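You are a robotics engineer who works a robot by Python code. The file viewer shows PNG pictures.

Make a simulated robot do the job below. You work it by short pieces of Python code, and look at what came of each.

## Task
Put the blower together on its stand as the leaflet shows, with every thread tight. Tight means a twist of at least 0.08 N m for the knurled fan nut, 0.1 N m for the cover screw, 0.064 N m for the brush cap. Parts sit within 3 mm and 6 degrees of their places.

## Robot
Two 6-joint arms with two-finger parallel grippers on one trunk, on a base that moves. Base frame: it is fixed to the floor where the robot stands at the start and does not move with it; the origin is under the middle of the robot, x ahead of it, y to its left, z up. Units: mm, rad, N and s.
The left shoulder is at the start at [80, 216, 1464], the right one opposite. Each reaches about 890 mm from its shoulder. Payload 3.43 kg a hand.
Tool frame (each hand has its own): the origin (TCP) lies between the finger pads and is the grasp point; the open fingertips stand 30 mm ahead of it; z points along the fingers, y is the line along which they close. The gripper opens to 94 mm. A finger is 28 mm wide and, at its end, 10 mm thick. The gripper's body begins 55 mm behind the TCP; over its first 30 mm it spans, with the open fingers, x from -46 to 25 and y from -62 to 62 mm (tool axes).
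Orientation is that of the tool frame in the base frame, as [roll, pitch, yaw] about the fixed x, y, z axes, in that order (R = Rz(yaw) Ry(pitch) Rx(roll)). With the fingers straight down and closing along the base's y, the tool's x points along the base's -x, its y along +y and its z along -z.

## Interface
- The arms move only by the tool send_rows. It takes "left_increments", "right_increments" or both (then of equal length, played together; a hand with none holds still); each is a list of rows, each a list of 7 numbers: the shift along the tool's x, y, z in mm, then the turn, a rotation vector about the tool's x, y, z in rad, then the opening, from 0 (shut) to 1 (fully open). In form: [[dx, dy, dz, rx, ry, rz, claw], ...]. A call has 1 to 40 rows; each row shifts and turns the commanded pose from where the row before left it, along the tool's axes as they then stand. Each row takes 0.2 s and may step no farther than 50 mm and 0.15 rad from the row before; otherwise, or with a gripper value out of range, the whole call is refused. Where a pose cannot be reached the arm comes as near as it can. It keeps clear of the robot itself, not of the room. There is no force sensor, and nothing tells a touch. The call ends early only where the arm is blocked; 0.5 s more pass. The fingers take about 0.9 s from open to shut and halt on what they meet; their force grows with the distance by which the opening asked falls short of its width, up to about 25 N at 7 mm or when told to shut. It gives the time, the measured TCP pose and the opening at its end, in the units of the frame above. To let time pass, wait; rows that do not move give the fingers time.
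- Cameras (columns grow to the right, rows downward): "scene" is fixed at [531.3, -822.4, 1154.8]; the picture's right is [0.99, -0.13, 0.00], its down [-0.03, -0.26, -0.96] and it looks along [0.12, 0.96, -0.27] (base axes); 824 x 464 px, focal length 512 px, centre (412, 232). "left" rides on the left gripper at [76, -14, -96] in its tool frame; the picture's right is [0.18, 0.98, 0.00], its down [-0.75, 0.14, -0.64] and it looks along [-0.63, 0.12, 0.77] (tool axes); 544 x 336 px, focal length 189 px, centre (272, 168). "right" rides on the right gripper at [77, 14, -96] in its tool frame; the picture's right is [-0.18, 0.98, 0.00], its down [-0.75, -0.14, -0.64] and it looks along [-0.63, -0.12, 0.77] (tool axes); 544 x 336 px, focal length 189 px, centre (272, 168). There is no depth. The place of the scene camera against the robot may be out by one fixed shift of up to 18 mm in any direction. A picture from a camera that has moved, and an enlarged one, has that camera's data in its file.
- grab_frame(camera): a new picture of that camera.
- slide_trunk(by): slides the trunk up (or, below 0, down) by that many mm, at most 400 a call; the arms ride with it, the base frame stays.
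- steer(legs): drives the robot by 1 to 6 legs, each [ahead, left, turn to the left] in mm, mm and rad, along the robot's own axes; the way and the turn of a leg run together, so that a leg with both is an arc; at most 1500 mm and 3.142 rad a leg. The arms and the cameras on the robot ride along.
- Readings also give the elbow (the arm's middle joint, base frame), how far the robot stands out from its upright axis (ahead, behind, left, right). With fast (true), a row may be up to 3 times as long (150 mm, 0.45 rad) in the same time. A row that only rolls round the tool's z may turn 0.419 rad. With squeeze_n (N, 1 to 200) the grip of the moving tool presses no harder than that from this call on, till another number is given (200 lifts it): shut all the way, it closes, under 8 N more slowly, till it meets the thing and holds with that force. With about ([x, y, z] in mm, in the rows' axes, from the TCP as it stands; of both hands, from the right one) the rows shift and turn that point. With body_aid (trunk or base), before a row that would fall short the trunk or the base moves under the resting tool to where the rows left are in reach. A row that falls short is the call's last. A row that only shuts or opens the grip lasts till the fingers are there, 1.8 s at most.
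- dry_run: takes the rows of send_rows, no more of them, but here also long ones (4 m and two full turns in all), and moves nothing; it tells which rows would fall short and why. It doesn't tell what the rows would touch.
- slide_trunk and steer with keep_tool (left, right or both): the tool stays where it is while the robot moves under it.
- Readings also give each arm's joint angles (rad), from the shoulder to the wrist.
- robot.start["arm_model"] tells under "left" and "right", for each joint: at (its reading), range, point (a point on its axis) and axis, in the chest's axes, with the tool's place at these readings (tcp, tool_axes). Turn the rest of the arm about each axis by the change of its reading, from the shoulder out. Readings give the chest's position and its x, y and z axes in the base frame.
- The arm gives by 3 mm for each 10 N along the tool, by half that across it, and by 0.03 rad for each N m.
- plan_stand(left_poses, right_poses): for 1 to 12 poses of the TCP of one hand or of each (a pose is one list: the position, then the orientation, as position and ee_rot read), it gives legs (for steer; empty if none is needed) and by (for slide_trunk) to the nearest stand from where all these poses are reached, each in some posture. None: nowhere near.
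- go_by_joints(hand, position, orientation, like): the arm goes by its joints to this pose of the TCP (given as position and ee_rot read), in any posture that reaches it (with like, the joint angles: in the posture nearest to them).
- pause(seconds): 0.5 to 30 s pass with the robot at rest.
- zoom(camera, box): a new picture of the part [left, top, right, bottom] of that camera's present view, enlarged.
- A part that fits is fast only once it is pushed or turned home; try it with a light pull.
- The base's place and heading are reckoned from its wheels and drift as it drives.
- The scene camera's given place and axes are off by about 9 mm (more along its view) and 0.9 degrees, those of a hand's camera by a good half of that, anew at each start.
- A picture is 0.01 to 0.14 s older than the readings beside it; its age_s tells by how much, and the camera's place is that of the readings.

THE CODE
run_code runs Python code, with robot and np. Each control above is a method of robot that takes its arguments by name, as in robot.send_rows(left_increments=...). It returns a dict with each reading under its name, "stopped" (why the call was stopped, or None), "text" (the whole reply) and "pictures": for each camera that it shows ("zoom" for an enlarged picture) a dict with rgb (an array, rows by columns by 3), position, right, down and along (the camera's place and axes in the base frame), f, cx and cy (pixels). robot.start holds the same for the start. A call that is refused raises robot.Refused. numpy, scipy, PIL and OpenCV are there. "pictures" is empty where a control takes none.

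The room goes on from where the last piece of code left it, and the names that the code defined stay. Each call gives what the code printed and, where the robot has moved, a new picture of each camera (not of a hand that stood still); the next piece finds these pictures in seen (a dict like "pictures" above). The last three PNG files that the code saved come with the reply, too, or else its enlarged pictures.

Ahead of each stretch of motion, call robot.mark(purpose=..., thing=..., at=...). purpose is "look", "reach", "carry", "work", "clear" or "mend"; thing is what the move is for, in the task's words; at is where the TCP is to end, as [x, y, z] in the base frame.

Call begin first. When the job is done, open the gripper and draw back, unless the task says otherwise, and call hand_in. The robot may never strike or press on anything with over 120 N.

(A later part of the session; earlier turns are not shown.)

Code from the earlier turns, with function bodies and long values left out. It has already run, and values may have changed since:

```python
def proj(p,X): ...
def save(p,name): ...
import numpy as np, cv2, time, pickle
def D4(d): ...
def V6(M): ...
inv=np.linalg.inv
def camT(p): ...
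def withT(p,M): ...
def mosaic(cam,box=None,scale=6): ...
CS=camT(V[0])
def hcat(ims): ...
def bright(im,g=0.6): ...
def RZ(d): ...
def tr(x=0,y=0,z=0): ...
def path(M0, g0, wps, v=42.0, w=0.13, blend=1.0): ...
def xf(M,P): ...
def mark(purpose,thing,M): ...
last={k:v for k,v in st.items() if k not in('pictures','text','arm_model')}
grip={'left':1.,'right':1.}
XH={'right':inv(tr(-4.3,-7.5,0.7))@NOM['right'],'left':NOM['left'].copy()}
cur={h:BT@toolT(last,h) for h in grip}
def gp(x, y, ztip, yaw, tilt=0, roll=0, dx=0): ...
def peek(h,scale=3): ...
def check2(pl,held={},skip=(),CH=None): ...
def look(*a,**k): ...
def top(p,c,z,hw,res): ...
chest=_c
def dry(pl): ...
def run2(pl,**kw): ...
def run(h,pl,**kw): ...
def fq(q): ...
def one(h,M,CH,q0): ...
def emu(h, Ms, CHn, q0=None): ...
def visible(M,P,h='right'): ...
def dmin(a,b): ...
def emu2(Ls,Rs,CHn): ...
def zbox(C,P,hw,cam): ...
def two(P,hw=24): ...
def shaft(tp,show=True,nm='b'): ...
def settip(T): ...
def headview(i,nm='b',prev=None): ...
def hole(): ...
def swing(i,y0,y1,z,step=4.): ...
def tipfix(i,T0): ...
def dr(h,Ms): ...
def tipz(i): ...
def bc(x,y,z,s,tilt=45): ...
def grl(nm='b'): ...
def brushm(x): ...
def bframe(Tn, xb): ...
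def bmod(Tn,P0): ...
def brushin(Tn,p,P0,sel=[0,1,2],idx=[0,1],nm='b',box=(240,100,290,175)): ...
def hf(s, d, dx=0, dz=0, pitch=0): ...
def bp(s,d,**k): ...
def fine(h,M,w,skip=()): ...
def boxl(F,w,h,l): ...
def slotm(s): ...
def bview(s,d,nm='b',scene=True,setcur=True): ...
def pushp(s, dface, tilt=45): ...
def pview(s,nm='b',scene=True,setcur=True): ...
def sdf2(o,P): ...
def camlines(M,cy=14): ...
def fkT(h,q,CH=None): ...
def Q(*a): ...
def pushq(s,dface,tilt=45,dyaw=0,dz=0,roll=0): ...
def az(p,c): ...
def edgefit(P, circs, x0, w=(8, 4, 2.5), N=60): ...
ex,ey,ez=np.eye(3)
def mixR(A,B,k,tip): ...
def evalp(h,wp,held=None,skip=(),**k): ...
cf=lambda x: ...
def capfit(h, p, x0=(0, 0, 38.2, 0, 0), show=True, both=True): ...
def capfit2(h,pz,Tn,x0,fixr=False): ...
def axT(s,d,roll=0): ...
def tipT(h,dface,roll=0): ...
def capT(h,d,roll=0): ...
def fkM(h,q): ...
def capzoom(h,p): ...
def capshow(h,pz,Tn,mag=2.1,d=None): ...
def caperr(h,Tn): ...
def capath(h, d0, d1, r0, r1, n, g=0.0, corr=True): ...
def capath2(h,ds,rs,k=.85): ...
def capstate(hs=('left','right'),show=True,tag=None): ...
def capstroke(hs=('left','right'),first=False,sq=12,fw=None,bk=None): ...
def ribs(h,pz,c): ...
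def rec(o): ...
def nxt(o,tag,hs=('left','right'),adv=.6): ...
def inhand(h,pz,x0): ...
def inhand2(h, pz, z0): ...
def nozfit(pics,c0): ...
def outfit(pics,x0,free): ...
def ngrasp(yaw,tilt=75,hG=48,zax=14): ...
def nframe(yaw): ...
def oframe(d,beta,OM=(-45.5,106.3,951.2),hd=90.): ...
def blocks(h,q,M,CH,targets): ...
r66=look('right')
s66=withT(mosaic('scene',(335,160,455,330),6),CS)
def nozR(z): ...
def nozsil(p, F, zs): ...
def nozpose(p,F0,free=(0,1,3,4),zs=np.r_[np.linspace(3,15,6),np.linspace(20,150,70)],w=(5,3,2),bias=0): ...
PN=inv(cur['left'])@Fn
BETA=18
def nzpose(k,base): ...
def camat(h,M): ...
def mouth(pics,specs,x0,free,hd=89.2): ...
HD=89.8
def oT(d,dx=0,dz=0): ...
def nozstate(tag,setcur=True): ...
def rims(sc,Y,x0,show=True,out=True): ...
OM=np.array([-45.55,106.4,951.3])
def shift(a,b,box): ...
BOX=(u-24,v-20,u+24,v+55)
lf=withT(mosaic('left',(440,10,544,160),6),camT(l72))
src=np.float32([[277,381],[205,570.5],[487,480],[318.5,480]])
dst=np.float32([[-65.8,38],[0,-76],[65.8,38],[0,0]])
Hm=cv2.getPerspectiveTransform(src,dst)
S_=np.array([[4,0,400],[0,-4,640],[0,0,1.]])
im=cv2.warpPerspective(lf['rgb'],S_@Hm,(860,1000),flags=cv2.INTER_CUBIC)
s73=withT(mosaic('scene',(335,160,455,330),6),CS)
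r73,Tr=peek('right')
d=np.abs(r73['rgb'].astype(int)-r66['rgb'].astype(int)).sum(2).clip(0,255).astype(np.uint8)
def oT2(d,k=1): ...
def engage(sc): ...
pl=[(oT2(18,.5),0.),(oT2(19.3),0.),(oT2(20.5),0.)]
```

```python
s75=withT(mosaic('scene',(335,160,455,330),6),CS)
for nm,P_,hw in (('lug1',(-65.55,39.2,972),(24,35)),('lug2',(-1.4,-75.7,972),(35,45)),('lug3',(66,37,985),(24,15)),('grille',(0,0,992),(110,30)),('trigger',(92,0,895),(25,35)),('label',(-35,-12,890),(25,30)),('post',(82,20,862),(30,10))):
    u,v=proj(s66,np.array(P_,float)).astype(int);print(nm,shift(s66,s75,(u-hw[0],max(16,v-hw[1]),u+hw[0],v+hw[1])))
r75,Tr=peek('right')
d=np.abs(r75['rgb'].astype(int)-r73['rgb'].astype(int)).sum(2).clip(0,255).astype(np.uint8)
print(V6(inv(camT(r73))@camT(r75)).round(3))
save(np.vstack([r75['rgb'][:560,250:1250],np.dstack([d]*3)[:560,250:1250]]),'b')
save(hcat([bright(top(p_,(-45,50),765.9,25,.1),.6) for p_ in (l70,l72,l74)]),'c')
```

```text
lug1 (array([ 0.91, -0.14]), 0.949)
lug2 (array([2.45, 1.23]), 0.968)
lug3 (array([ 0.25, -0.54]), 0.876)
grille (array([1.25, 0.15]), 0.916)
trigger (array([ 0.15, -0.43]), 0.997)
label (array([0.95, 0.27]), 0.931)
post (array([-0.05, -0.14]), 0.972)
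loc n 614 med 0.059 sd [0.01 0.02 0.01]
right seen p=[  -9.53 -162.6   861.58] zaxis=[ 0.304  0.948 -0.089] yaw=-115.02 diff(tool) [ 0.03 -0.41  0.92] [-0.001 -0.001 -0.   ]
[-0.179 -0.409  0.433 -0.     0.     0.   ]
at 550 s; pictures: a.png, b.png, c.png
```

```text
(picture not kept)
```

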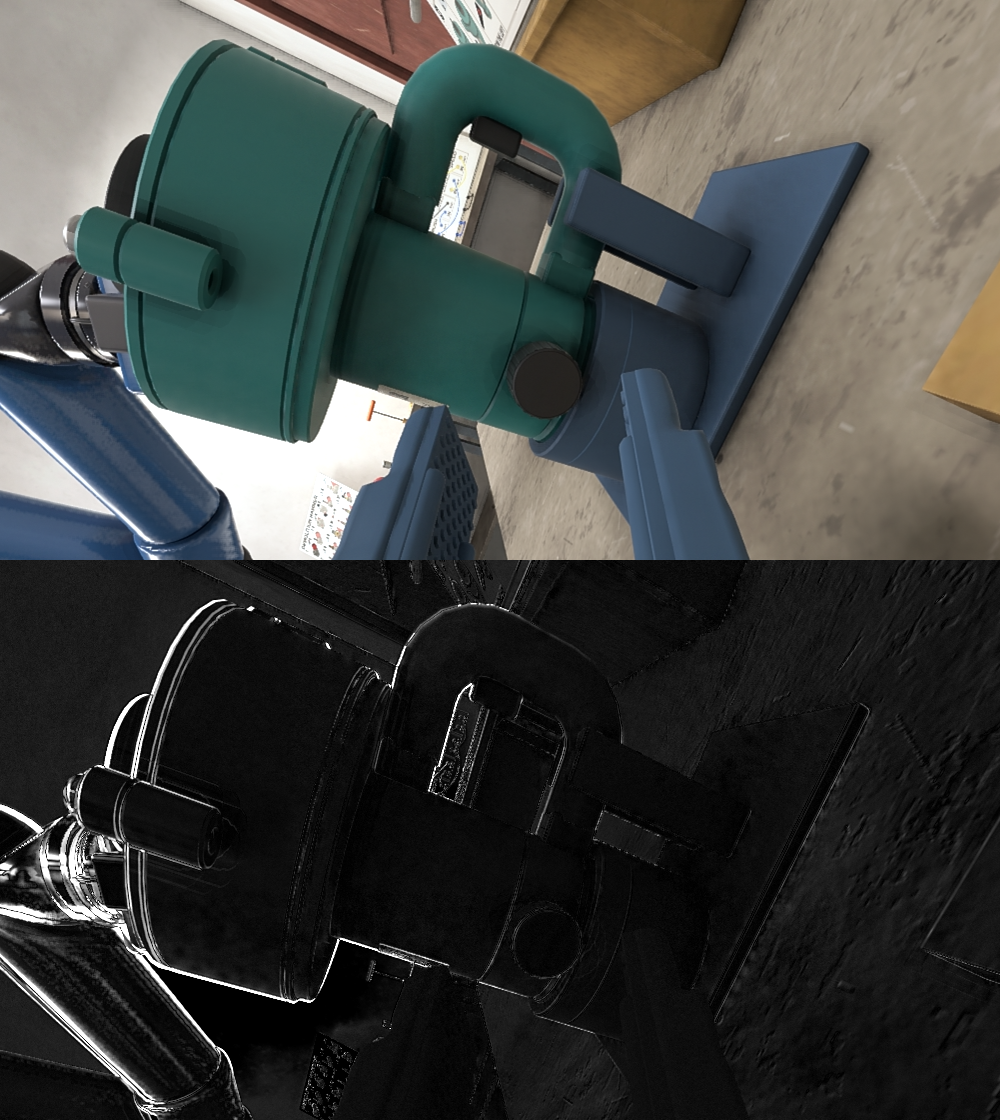

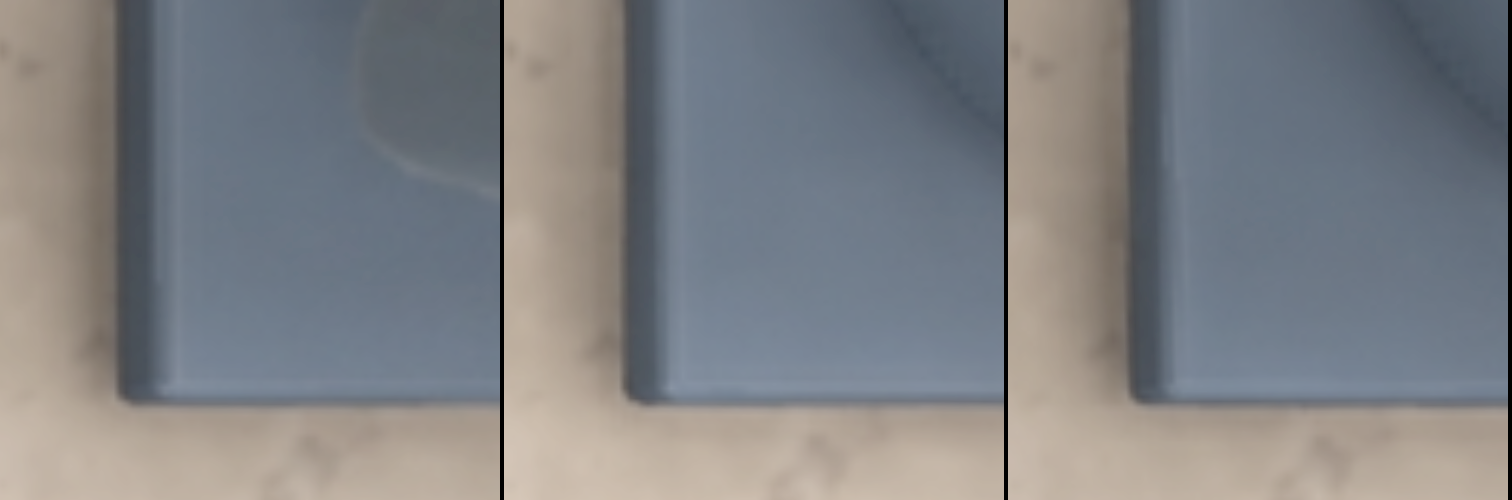

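```python
from scipy.optimize import least_squares
FE=[('lug1',(-68,31,972),(24,35)),('lug2',(-5,-83,972),(35,45)),('lug3',(63,30,985),(24,15)),('grille',(-11,-26,992),(110,30)),('trigger',(90,-6,895),(25,35)),('label',(-33,-15,890),(25,30))]
def hpose(sn):
    obs=[]
    for nm,P_,hw in FE:
        u,v=proj(s66,np.array(P_,float)).astype(int);d,c=shift(s66,sn,(u-hw[0],max(16,v-hw[1]),u+hw[0],v+hw[1]));obs.append(d/.31)
    P_=np.array([f[1] for f in FE],float);obs=np.array(obs)
    Tm=lambda x: tr(0,0,800)@D4(np.r_[x[:3],np.radians(x[3:])])@tr(0,0,-800)
    f=lambda x: np.r_[(proj(s66,xf(Tm(x),P_))-proj(s66,P_)-obs).ravel()/.3,x[:2]/.4,x[2]/.6]
    r=least_squares(f,np.zeros(6));H_=Tm(r.x);a=H_[:3,:3]@RZ(HD)@ex
    print('housing shift',r.x[:3].round(2),'turn',r.x[3:].round(2),'res',np.abs(r.fun[:12]*.3).max().round(2),'| mouth',(xf(H_,OM)-OM).round(2),'heading %.2f elev %.2f'%(np.degrees(np.arctan2(a[1],a[0])),np.degrees(np.arcsin(a[2]))));return H_
H73=hpose(s73);H75=hpose(s75)
for H_,p_ in ((H73,l72),(H75,l74)):
    Tn=camT(p_)@inv(XH['left']);print('hand relative to the ideal line',V6(inv(H_@oframe(0,BETA,OM,HD))@Tn@PN).round(3))
```

```text
housing shift [ 0.1 -0.1 -0. ] turn [0.14 0.05 0.65] res 1.15 | mouth [-0.97 -0.99  0.29] heading 90.45 elev 0.14
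housing shift [0.27 0.09 0.36] turn [ 0.75 -0.09  0.81] res 1.0 | mouth [-1.45 -2.56  1.67] heading 90.61 elev 0.75
hand relative to the ideal line [  0.14    0.322 -13.784   0.018   0.007  -0.003]
hand relative to the ideal line [  0.249   0.165 -14.478  -0.001   0.011  -0.002]
at 550 s; pictures: none, as the robot has not moved
```

```python
def oT3(H_,Ycmd):
    F0=H_@oframe(0,BETA,OM,HD);d=(F0[1,3]-(OM[1]-Ycmd))/F0[1,2]
    return F0@tr(0,0,-d)@inv(PN)
A_=cur['left'];B_=oT3(H75,24)
D_=V6(inv(A_)@B_);print(D_.round(3))
pl=[(A_@D4(D_*k),0.) for k in (.3,.7,1)]
if dry({'left':pl}): run('left',pl)
F,sc,Tn=nozstate('76',setcur=False)
s77=withT(mosaic('scene',(335,160,455,330),6),CS);H77=hpose(s77)
print('hand relative to the ideal line',V6(inv(H77@oframe(0,BETA,OM,HD))@Tn@PN).round(3));print(engage(s76))
```

```text
[-4.067  0.268 -0.973 -0.001  0.013  0.003]
t 551.0 left read p=[-52.49 138.54 968.3 ] zaxis=[ 0.306 -0.242 -0.921] yaw=-89.36 w 39.8
loc n 916 med 0.043 sd [0.01 0.01 0.01]
left seen p=[-52.01 137.74 968.28] zaxis=[ 0.305 -0.241 -0.921] yaw=-89.62 diff(tool) [ 3.41  0.13 -2.5 ] [-0.004 -0.003  0.002]
nozzle offset [-2.12  0.2   0.08  2.07] n 95 med 0.1
rigid rim - mouth [ -1.66 -20.15   3.12] heading 90.51 elev 0.59
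fitted rim - mouth [ -2.51 -20.2    5.07] heading 89.78 elev -1.36
w 39.8
housing shift [0.35 0.36 0.94] turn [ 1.75 -0.14  1.05] res 1.34 | mouth [-1.93 -5.16  3.99] heading 90.85 elev 1.75
hand relative to the ideal line [  0.404   0.078 -15.003  -0.001   0.021  -0.003]
[38 37 36 37 37 38 38 37 36 33 34 35 30 16 19 18 19 13  8 26 40 43 49 58 63 69 73 74 76 86 86 88 88 89 90 90 93 93 92 93 93 92 92 90]
at 551 s; pictures: scene, left, a.png, b.png
```

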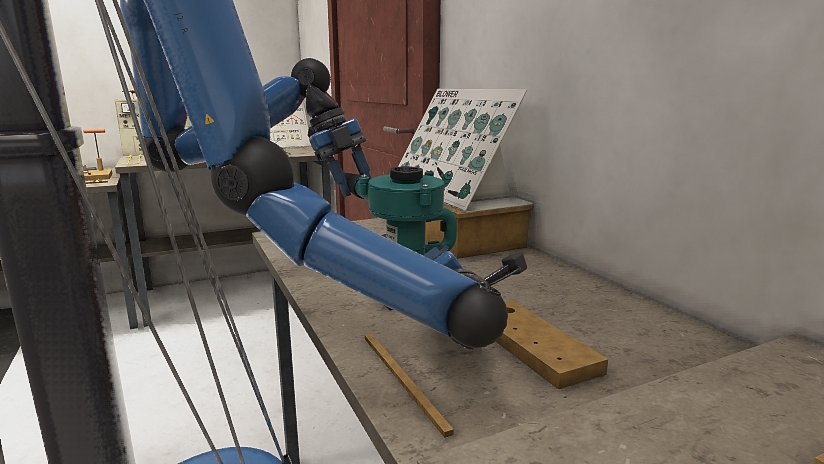

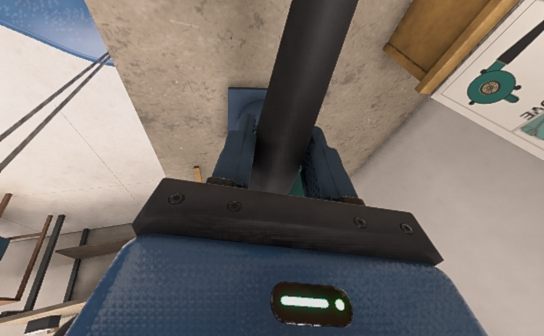

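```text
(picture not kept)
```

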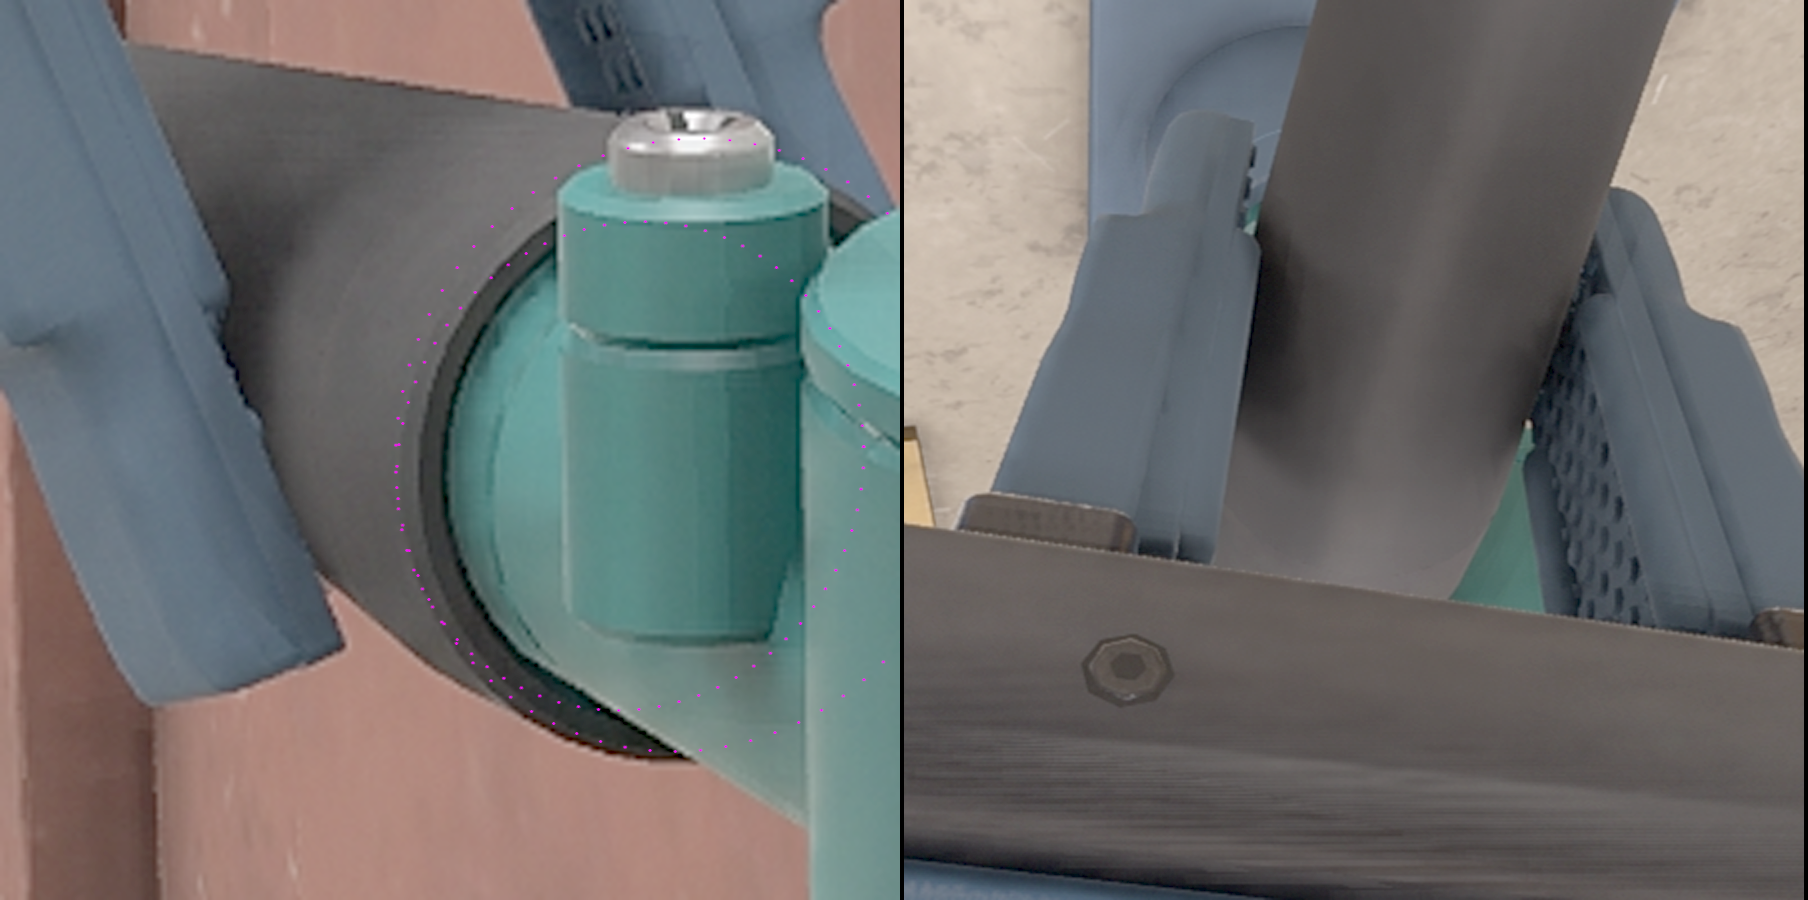

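```python
look('right');CH=chest();qr=np.array(last['right_joint angles'])
def brace(gap,yaw=72,tilt=90,z=938,X=-27,roll=0):
    c=np.array([X,-np.sqrt(68.4**2-X*X),z]);return gp(*c,yaw,tilt,180+roll)@tr(0,0,-gap)
TG=[(-63,90,951),(-66,39,972),(-5,-83,972),(0,0,992)]
for z in (934,940):
  for yaw in (65,72,80):
    for tilt in (85,90,97):
        M=brace(0,yaw,tilt,z);q,m=one('right',M,CH,qr)
        print(z,yaw,tilt,fq(q),round(m,2),blocks('right',q,M,CH,TG),fine('right',M,0,skip=('rim','floor','cover'))[0])
```

```text
loc n 616 med 0.062 sd [0.01 0.02 0.01]
right seen p=[  -9.78 -162.53  861.71] zaxis=[ 0.304  0.948 -0.089] yaw=-115.03 diff(tool) [-0.11 -0.67  0.9 ] [-0.001 -0.001 -0.001]
934 65 85 [0.57 -0.20 1.66 1.47 -1.69 1.45] 0.31 [18, 27, 3, -8] (9.9, 'lug2')
934 65 90 [0.58 -0.18 1.58 1.55 -1.71 1.40] 0.3 [33, 23, 0, -7] (10.0, 'lug2')
934 65 97 [0.57 -0.16 1.46 1.66 -1.73 1.32] 0.28 [33, 24, -12, 8] (10.0, 'lug2')
934 72 85 [0.55 -0.12 1.59 1.46 -1.80 1.44] 0.21 [14, 24, -7, -16] (9.6, 'lug2')
934 72 90 [0.56 -0.11 1.51 1.53 -1.81 1.40] 0.2 [26, 36, -5, -14] (9.6, 'lug2')
934 72 97 [0.55 -0.08 1.39 1.63 -1.83 1.33] 0.18 [44, 42, -14, 5] (9.7, 'lug2')
934 80 85 [0.52 -0.04 1.50 1.44 -1.91 1.43] 0.1 [8, 19, -7, 0] (8.6, 'lug2')
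934 80 90 [0.53 -0.02 1.42 1.51 -1.92 1.39] 0.09 [18, 29, -4, 3] (8.8, 'lug2')
934 80 97 [0.52 0.01 1.29 1.60 -1.93 1.33] 0.07 [31, 41, -21, 15] (9.0, 'lug2')
940 65 85 [0.57 -0.20 1.68 1.47 -1.70 1.47] 0.31 [14, 23, 5, -4] (9.7, 'lug2')
940 65 90 [0.58 -0.19 1.61 1.55 -1.71 1.42] 0.3 [29, 24, 2, -9] (9.8, 'lug2')
940 65 97 [0.57 -0.16 1.49 1.66 -1.73 1.34] 0.28 [32, 23, -10, 2] (9.7, 'lug2')
940 72 85 [0.55 -0.13 1.61 1.46 -1.80 1.46] 0.21 [10, 21, -8, -10] (9.4, 'lug2')
940 72 90 [0.56 -0.11 1.53 1.53 -1.81 1.42] 0.2 [23, 33, -9, -18] (9.4, 'lug2')
940 72 97 [0.55 -0.09 1.41 1.64 -1.83 1.35] 0.18 [40, 41, -12, -1] (9.4, 'lug2')
940 80 85 [0.52 -0.04 1.52 1.45 -1.91 1.45] 0.1 [6, 15, -5, 2] (8.6, 'lug2')
940 80 90 [0.53 -0.03 1.44 1.52 -1.92 1.41] 0.09 [15, 26, -8, 1] (8.5, 'lug2')
940 80 97 [0.52 -0.00 1.32 1.61 -1.93 1.35] 0.07 [29, 39, -15, 11] (8.5, 'lug2')
at 551 s; pictures: a.png
```

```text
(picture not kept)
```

```python
BR=lambda gap: brace(gap,70,90,936,-27,5)
mark('reach','blower housing',BR(0))
plr=path(cur['right'],grip['right'],[(mixR(cur['right'],BR(4),.7,[-25,-102,922]),0.),(BR(4),0.)])
A_=cur['left'];B_=oT3(H73,15.5);D_=V6(inv(A_)@B_);print(D_.round(3))
pll=[(A_@D4(D_*k),0.) for k in (.2,.5,.8,1)]
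pl={'left':pll,'right':plr};print(check2(pl,{},('outlet',)));print([fine('right',M_,g*94)[0] for M_,g in plr])
if dry(pl): run2(pl)
F,sc,Tn=nozstate('78',setcur=False)
r78=look('right');print('right vs brace',V6(inv(BR(0))@cur['right']).round(2))
s79=withT(mosaic('scene',(335,160,455,330),6),CS);save(s79['rgb'][:620],'c');print(engage(s78))
```

```text
[ 8.829  0.054 -0.36   0.002 -0.011 -0.001]
left rows 9 unreach [] q_end [-0.43 -0.16  0.    2.26  0.11 -1.72 -1.14] maxdq 0.01 
  near {}
right rows 9 unreach [] q_end [ 0.58 -0.13  0.    1.54  1.53 -1.79  1.49] maxdq 0.11 
  near {('hand', 'rim'): (2.9, 8), ('hand', 'floor'): (3.0, 8), ('hand', 'lug2'): (9.6, 7), ('hand', 'cover'): (3.3, 8)}
arms apart 185.0 8
(True, 2.9)
[(54.5, 'table'), (58.7, 'floor'), (51.0, 'floor'), (44.6, 'lug2'), (35.9, 'lug2'), (25.3, 'lug2'), (11.2, 'lug2'), (5.9, 'rim'), (3.9, 'rim')]
t 553.1 left read p=[-50.44 141.34 963.3 ] zaxis=[ 0.296 -0.25  -0.922] yaw=-90.00 w 39.8
t 553.1 right read p=[-38.84 -95.84 936.17] zaxis=[0.345 0.939 0.001] yaw=-110.18 w 0.1
loc n 941 med 0.042 sd [0.01 0.01 0.01]
left seen p=[-51.06 142.52 964.15] zaxis=[ 0.298 -0.25  -0.921] yaw=-90.11 diff(tool) [ 0.23 -0.26  0.82] [ 0.001 -0.001  0.01 ]
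nozzle offset [-2.37  0.26  0.13  2.26] n 94 med 0.09
rigid rim - mouth [ -1.31 -15.49  -0.73] heading 89.92 elev 0.26
fitted rim - mouth [ -2.29 -15.53   1.44] heading 89.09 elev -1.85
w 39.8
loc n 919 med 0.038 sd [0.01 0.01 0.01]
right seen p=[-37.83 -94.87 936.42] zaxis=[0.345 0.939 0.002] yaw=-110.20 diff(tool) [0.49 0.74 0.2 ] [-0.003  0.002 -0.   ]
right vs brace [ 0.49  0.74 -3.8  -0.    0.   -0.  ]
[ 43  43  42  43  35  37  38  40  21  19  21  21  22   4   9  43  43  50  60  66  70  75  79  73  78  96  97  99 102 102 103 104 105 105 105 107 106 105 102
 119 103  96  95  93]
at 553 s; pictures: scene, right, left, b.png, a.png, c.png
```

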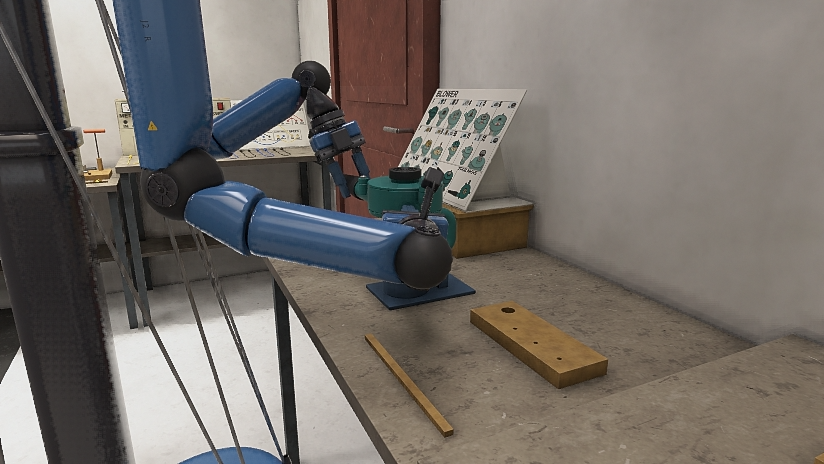

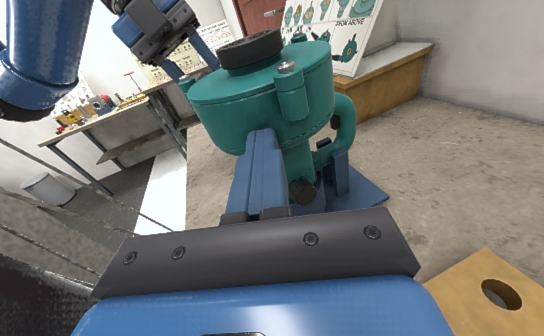

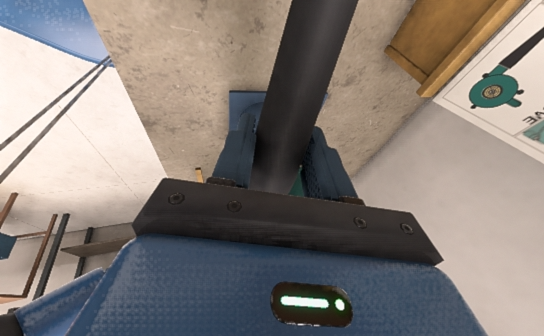

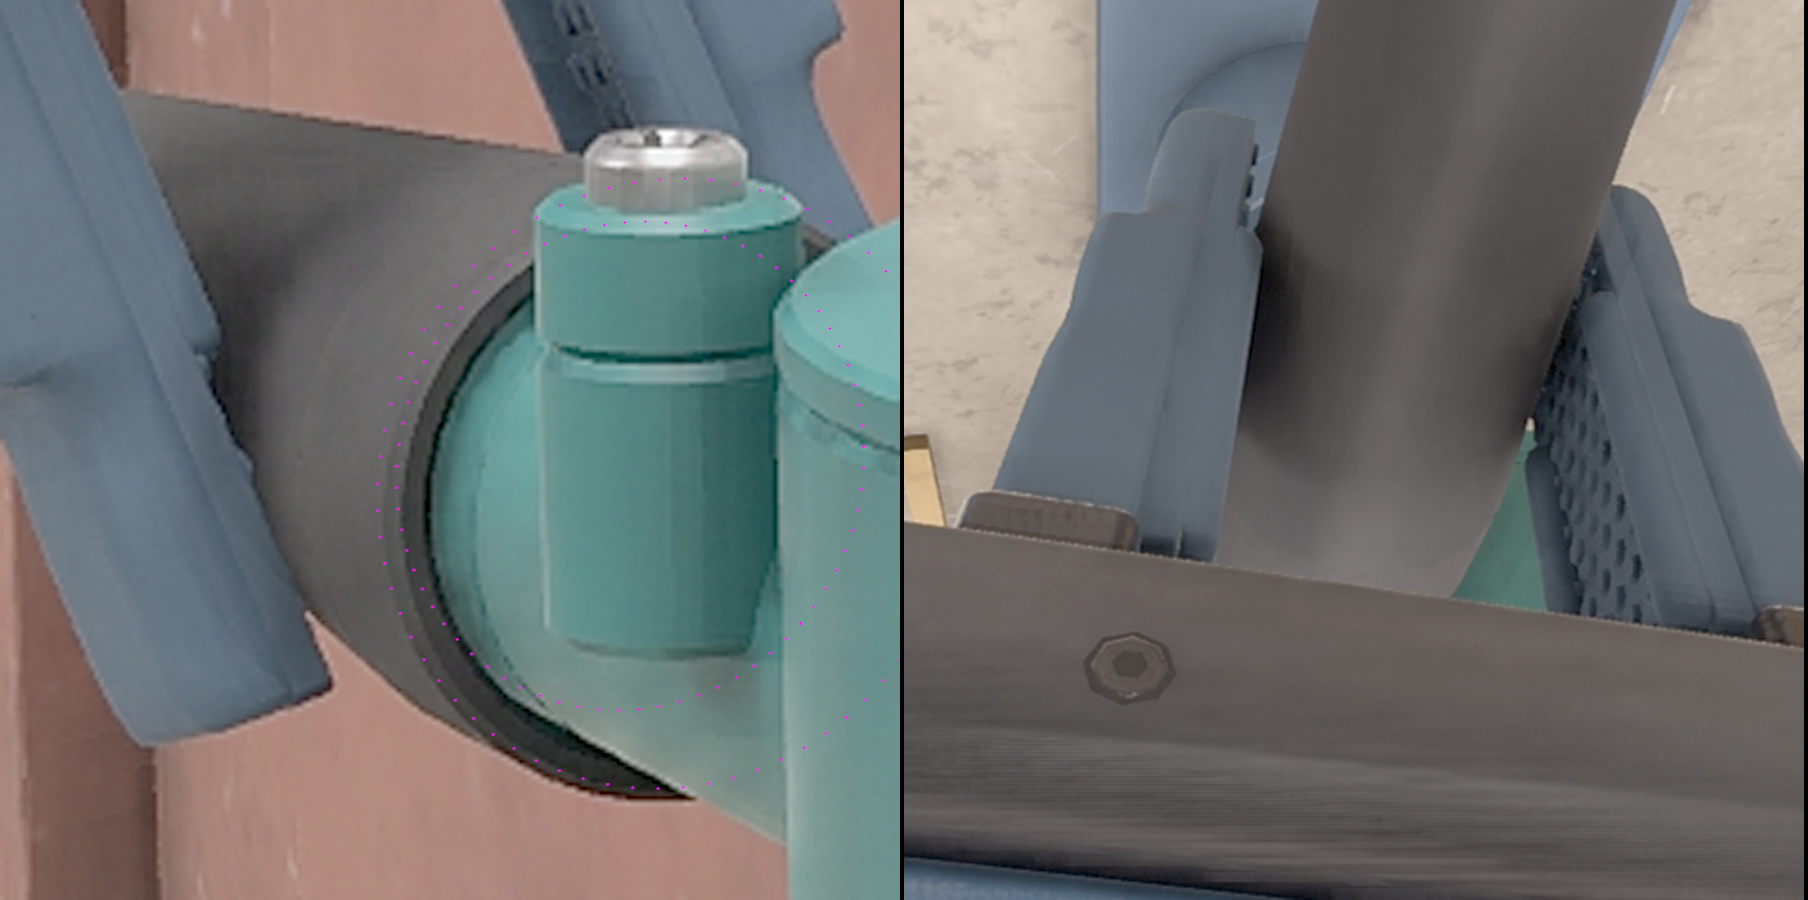

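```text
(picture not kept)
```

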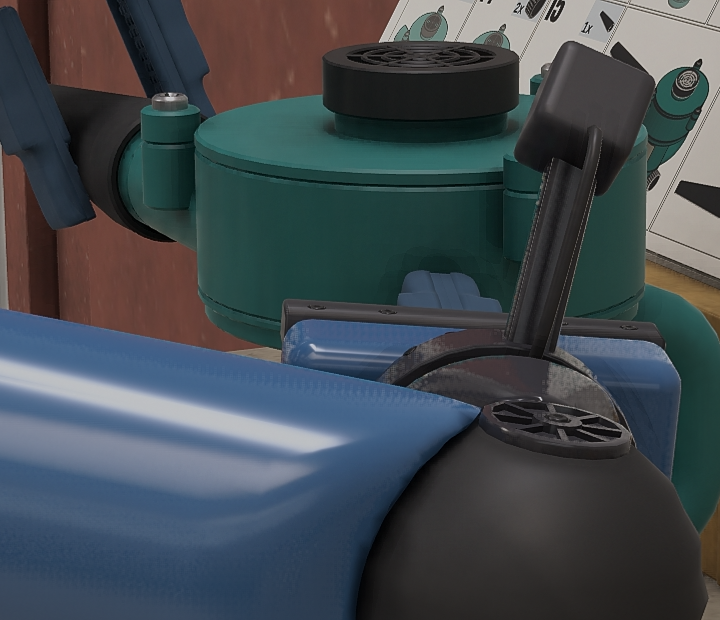

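```python
PN2=PN@D4(np.array([-1.15,.06,0,0,np.radians(1.55),0]))
def oT4(d): return oframe(d,BETA,OM+[-1.2,0,.15],90.4)@inv(PN2)
print('now',V6(inv(oframe(0,BETA,OM+[-1.2,0,.15],90.4))@Tn@PN2).round(3))
mark('work','nozzle',oT4(20))
A_=cur['left'];B_=oT4(15.8);D_=V6(inv(A_)@B_);print(D_.round(3))
pll=[(A_@D4(D_*k),0.) for k in (.5,1)]+[(oT4(d),0.) for d in (16.6,17.8,19,20.2,21.2)]
M=cur['right']
plr=[(M@tr(0,0,z_),0.) for z_ in (1.8,3.8,5,6.2,7.4,8.4,9.2)]
pl={'left':pll,'right':plr}
if dry(pl): run2(pl)
def both(tag):
    F,sc,Tn=nozstate(tag,setcur=False)
    p_,Tr=peek('right');globals()['r'+tag]=p_
    print('right past the wall',V6(inv(BR(0))@Tr)[:3].round(2),'| lug1',shift(s70,sc,BOX));print(engage(sc));return Tn,Tr
Tn,Tr=both('80')
```

```text
now [ -0.376   0.539 -15.494   0.009   0.025  -0.001]
[-0.627 -0.204  0.084 -0.001  0.024  0.   ]
t 554.9 left read p=[-52.63 139.42 965.5 ] zaxis=[ 0.296 -0.222 -0.929] yaw=-89.75 w 39.8
t 554.9 right read p=[-35.42 -91.37 936.07] zaxis=[ 0.348  0.938 -0.002] yaw=-110.36 w 0.1
loc n 928 med 0.045 sd [0.01 0.01 0.01]
left seen p=[-52.24 140.11 965.2 ] zaxis=[ 0.297 -0.222 -0.929] yaw=-89.90 diff(tool) [ 3.45 -0.87 -1.26] [0.005 0.003 0.005]
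nozzle offset [-2.64  0.27  0.13  2.74] n 94 med 0.09
rigid rim - mouth [ -1.93 -17.48  -1.04] heading 90.60 elev 1.76
fitted rim - mouth [ -2.99 -17.6    1.39] heading 89.64 elev -0.81
w 39.8
loc n 878 med 0.04 sd [0.01 0.01 0.01]
right seen p=[-35.39 -90.91 935.81] zaxis=[ 0.351  0.936 -0.001] yaw=-110.56 diff(tool) [-0.54  0.97 -4.63] [-0.006 -0.002  0.003]
right past the wall [-0.04  1.73  0.76] | lug1 (array([0.85, 0.49]), 0.936)
[ 43  43  43  44  33  35  36  39  21  16  18  19  19   5  15  39  38  43  52  59  65  72  80  80  91  94  98  98  99 100 102 103 104 104 104 105 106 107 108
 108 108 115  97  98]
at 555 s; pictures: scene, right, b.png, a.png
```

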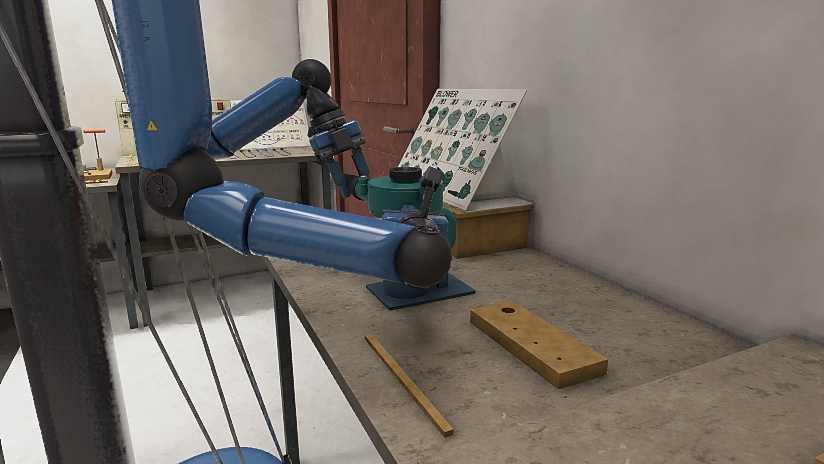

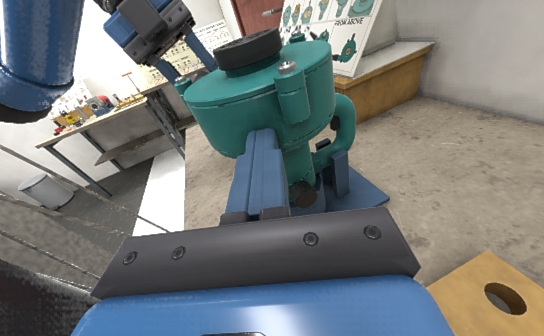

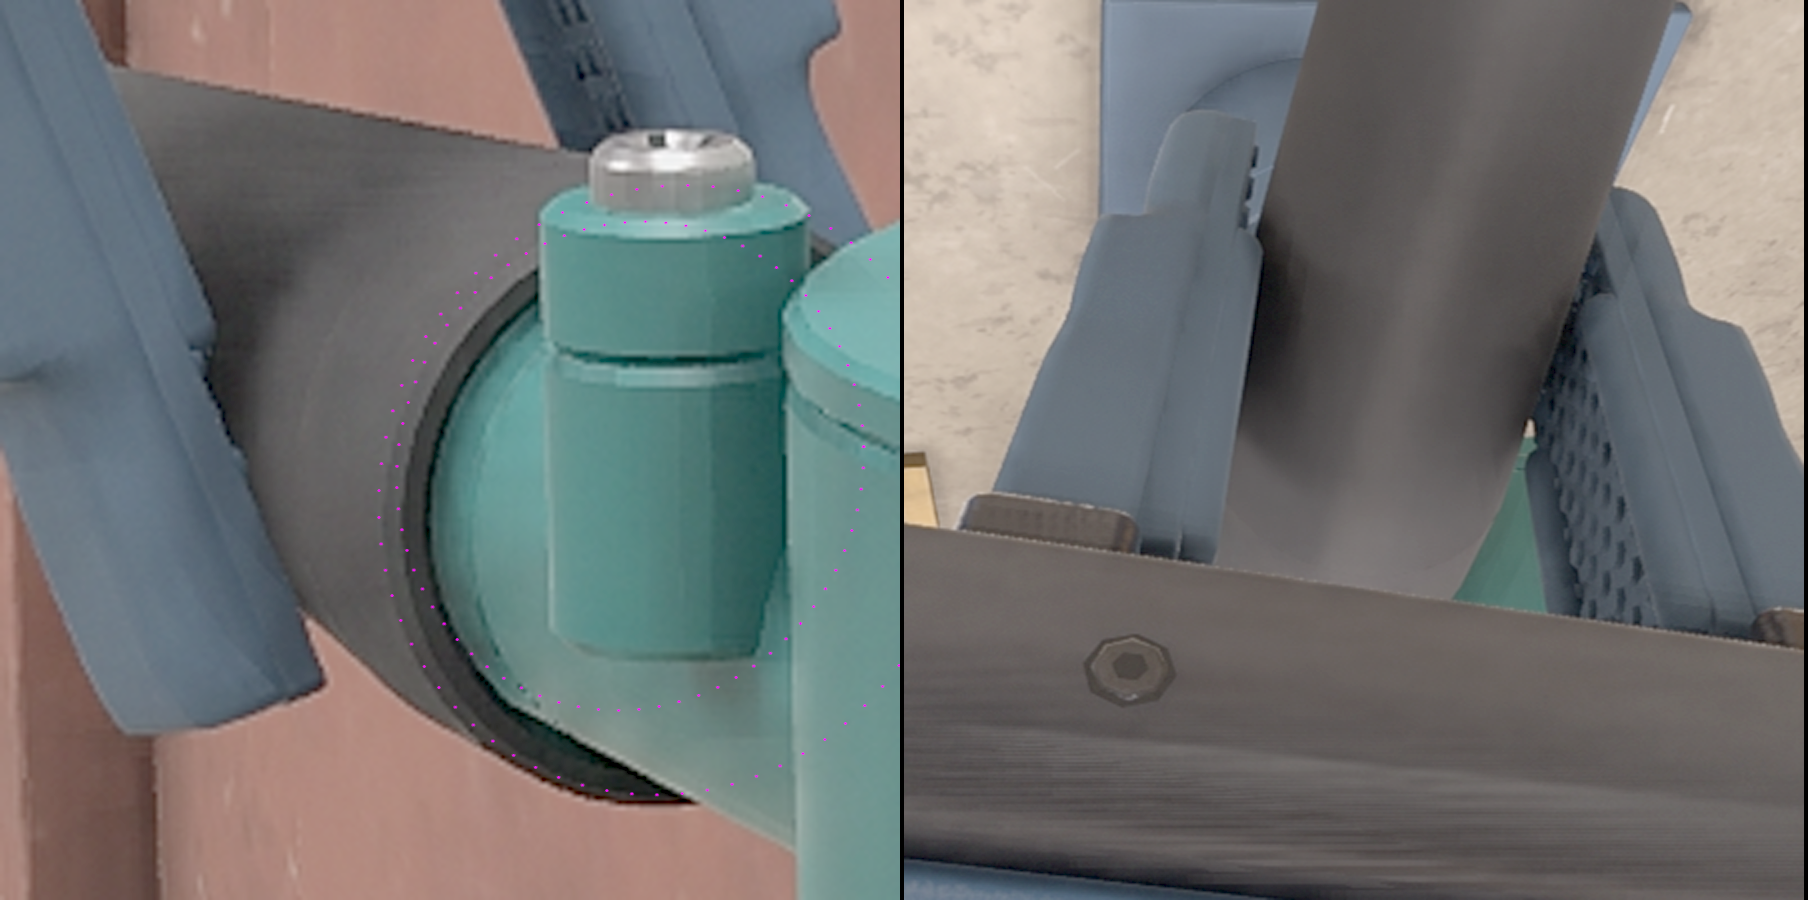

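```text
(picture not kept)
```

```python
def oT5(d,k=1): return oframe(d,BETA,OM+[-1.2+.5*k,0,.15-.4*k],90.4+.4*k)@inv(PN2)
pll=[(oT5(d,k),0.) for d,k in ((22,.4),(23,.8),(24,1),(24.8,1))]
M=cur['right'];plr=[(M@tr(0,0,z_),0.) for z_ in (1,2,3,3.7)]
pl={'left':pll,'right':plr}
if dry(pl): run2(pl)
Tn,Tr=both('81')
```

```text
t 556.1 left read p=[-50.87 135.08 964.91] zaxis=[ 0.305 -0.217 -0.927] yaw=-89.00 w 39.8
t 556.1 right read p=[-34.39 -90.44 936.96] zaxis=[ 0.354  0.935 -0.003] yaw=-110.77 w 0.1
loc n 899 med 0.04 sd [0.01 0.01 0.01]
left seen p=[-51.77 136.27 964.86] zaxis=[ 0.304 -0.216 -0.928] yaw=-89.22 diff(tool) [ 3.25 -0.71 -1.22] [-0.001  0.007  0.002]
nozzle offset [-3.2   0.27  0.13  3.64] n 94 med 0.09
rigid rim - mouth [ -0.75 -21.22  -1.47] heading 91.33 elev 1.88
fitted rim - mouth [ -1.99 -21.39   1.48] heading 90.08 elev -1.54
w 39.8
loc n 883 med 0.037 sd [0.01 0.01 0.01]
right seen p=[-34.9  -90.1  936.55] zaxis=[ 0.352  0.936 -0.001] yaw=-110.61 diff(tool) [ 0.21  1.08 -7.4 ] [-0.007 -0.003  0.002]
right past the wall [0.71 1.84 1.69] | lug1 (array([ 1.29, -0.24]), 0.954)
[ 43  45  45  44  44  43  43  42  43  43  44  38  37  38  41  21  16  18  18  20   6   9  18  19  48  45  75  78  85  87  88  92  95  96  98  99 100 101 102
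 104 103 101 118 102]
at 556 s; pictures: scene, left, b.png, a.png
```

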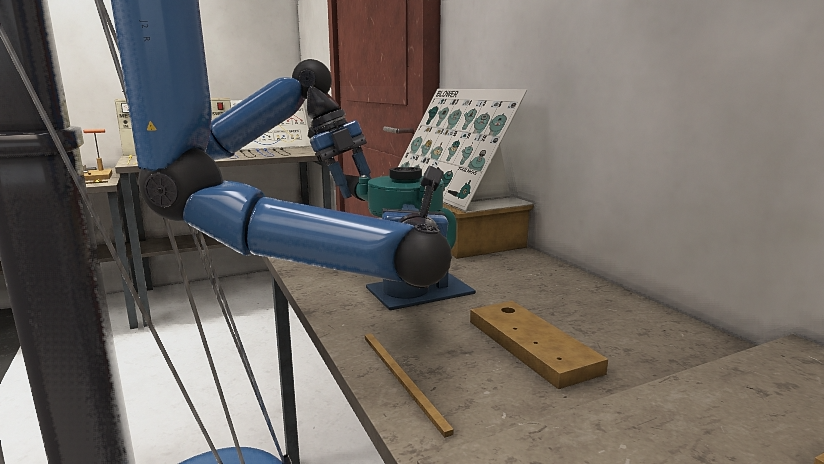

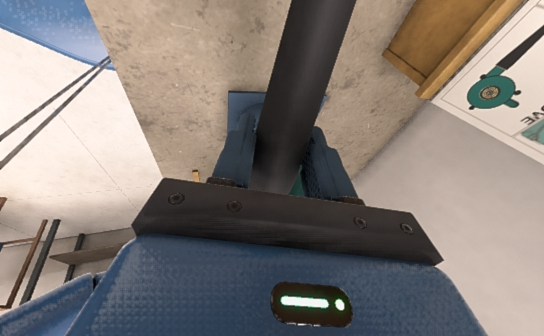

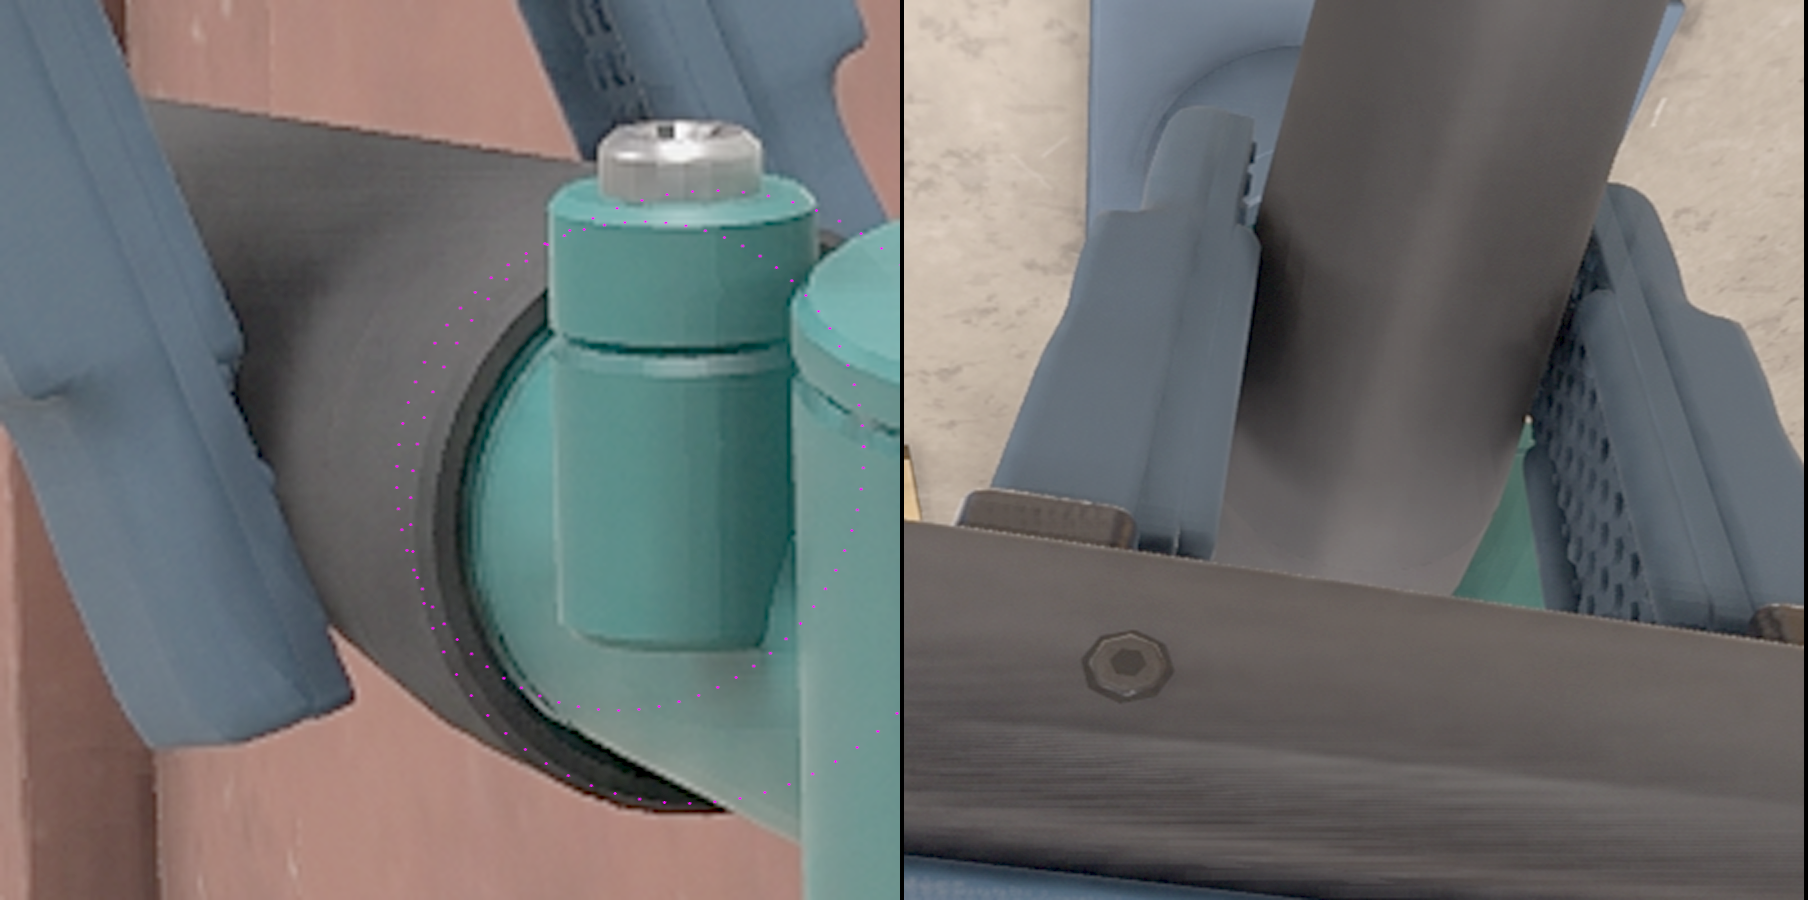

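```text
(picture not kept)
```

```python
A_=cur['left'];a=RZ(90.8)@ex
pll=[(tr(*(-a*d+[0,0,d*.2]))@A_,0.) for d in (.7,1.5,2.2)]
M=cur['right'];plr=[(M@tr(0,0,z_),0.) for z_ in (.8,1.7,2.5)]
pl={'left':pll,'right':plr}
if dry(pl): run2(pl)
Tn,Tr=both('82')
```

```text
t 557.0 left read p=[-52.   134.18 964.91] zaxis=[ 0.306 -0.211 -0.928] yaw=-88.86 w 39.8
t 557.0 right read p=[-34.13 -90.31 937.16] zaxis=[ 0.353  0.935 -0.001] yaw=-110.70 w 0.1
loc n 903 med 0.041 sd [0.01 0.01 0.01]
left seen p=[-51.73 134.24 965.  ] zaxis=[ 0.305 -0.212 -0.928] yaw=-89.07 diff(tool) [ 3.48 -0.79 -0.98] [-0.002  0.011 -0.001]
nozzle offset [-3.26  0.28  0.12  3.68] n 94 med 0.1
rigid rim - mouth [ -0.5  -23.18  -1.51] heading 91.55 elev 2.08
fitted rim - mouth [ -1.78 -23.37   1.5 ] heading 90.28 elev -1.39
w 39.8
loc n 894 med 0.04 sd [0.01 0.01 0.01]
right seen p=[-34.72 -89.9  936.7 ] zaxis=[0.352 0.936 0.001] yaw=-110.58 diff(tool) [ 0.37  1.17 -9.66] [-0.007 -0.001  0.001]
right past the wall [0.87 1.93 1.94] | lug1 (array([ 1.47, -0.36]), 0.949)
[ 43  44  43  44  43  42  43  43  43  43  44  43  43  45  37  37  38  40  21  19  21  21  23   5  10  14  44  70  69  73  76  80  85  89  93  97  98  99  99
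 100 100  98 103 108]
at 557 s; pictures: scene, b.png, a.png
```

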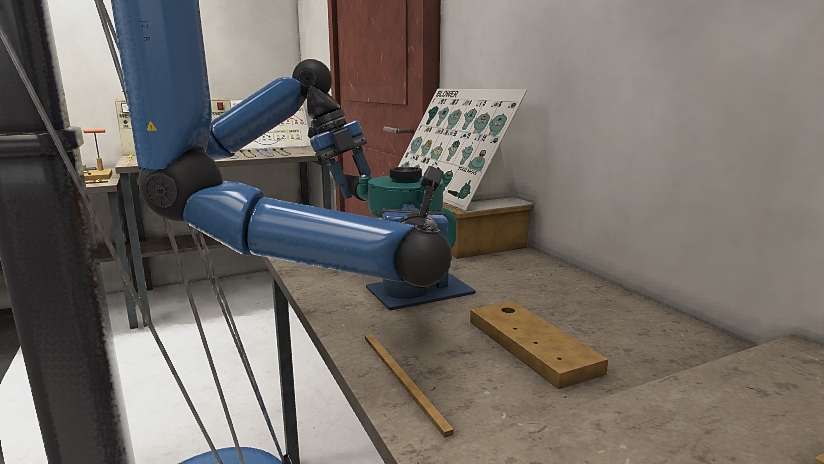

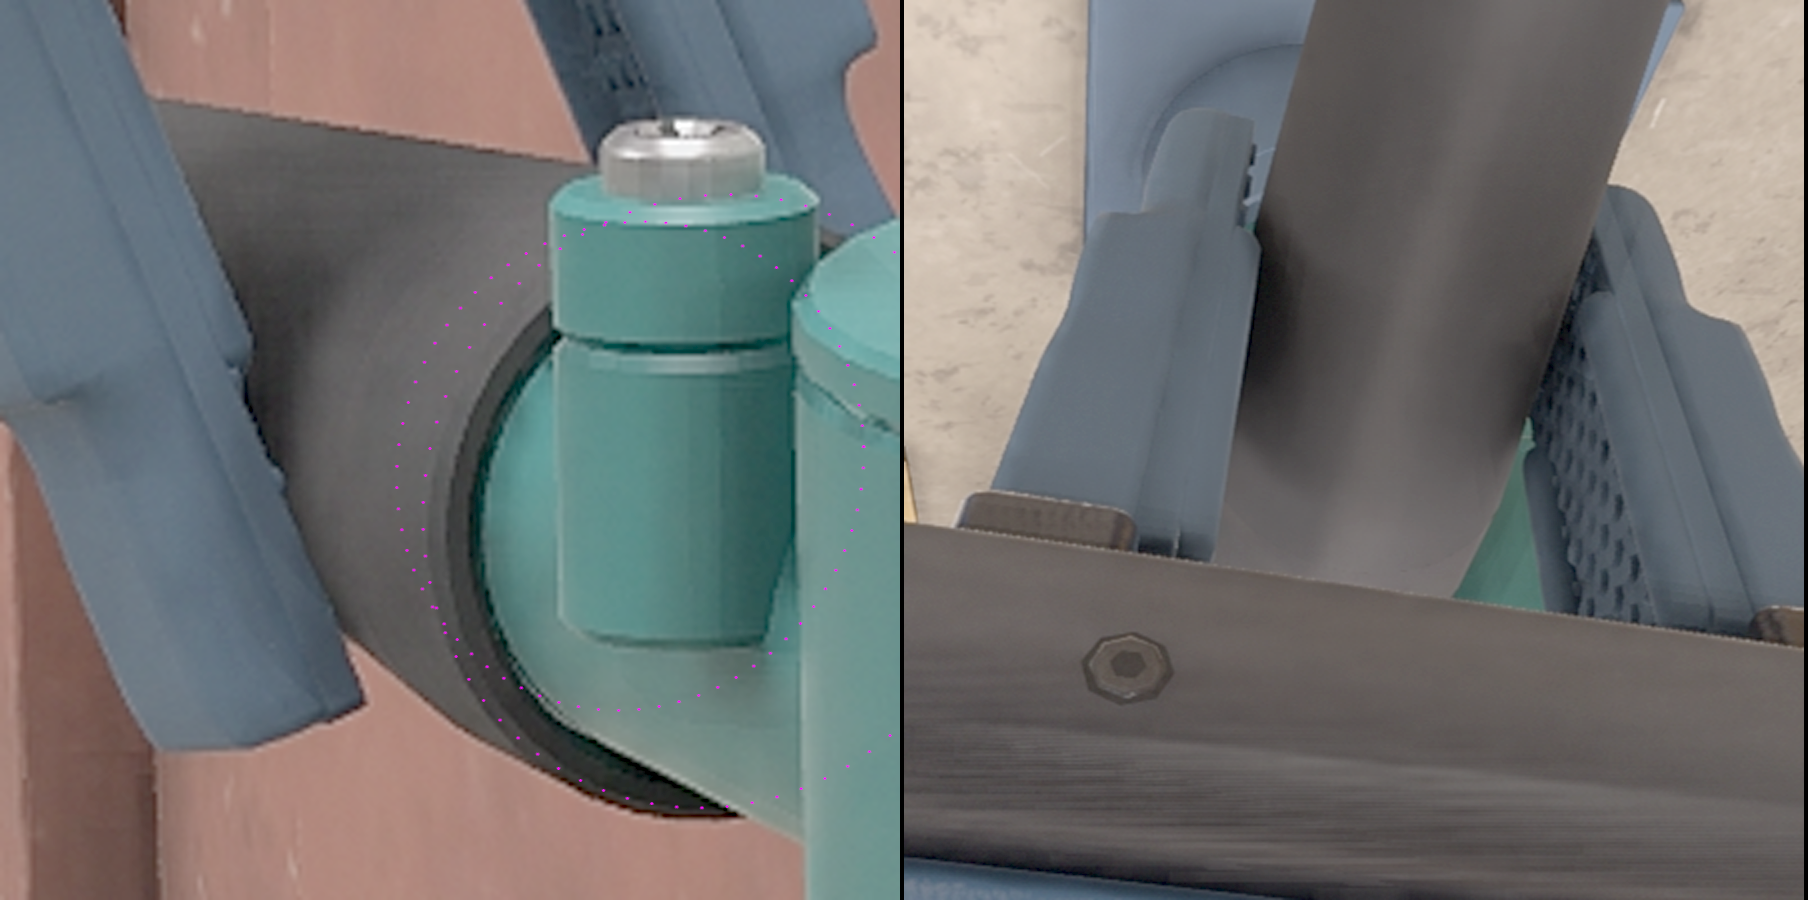

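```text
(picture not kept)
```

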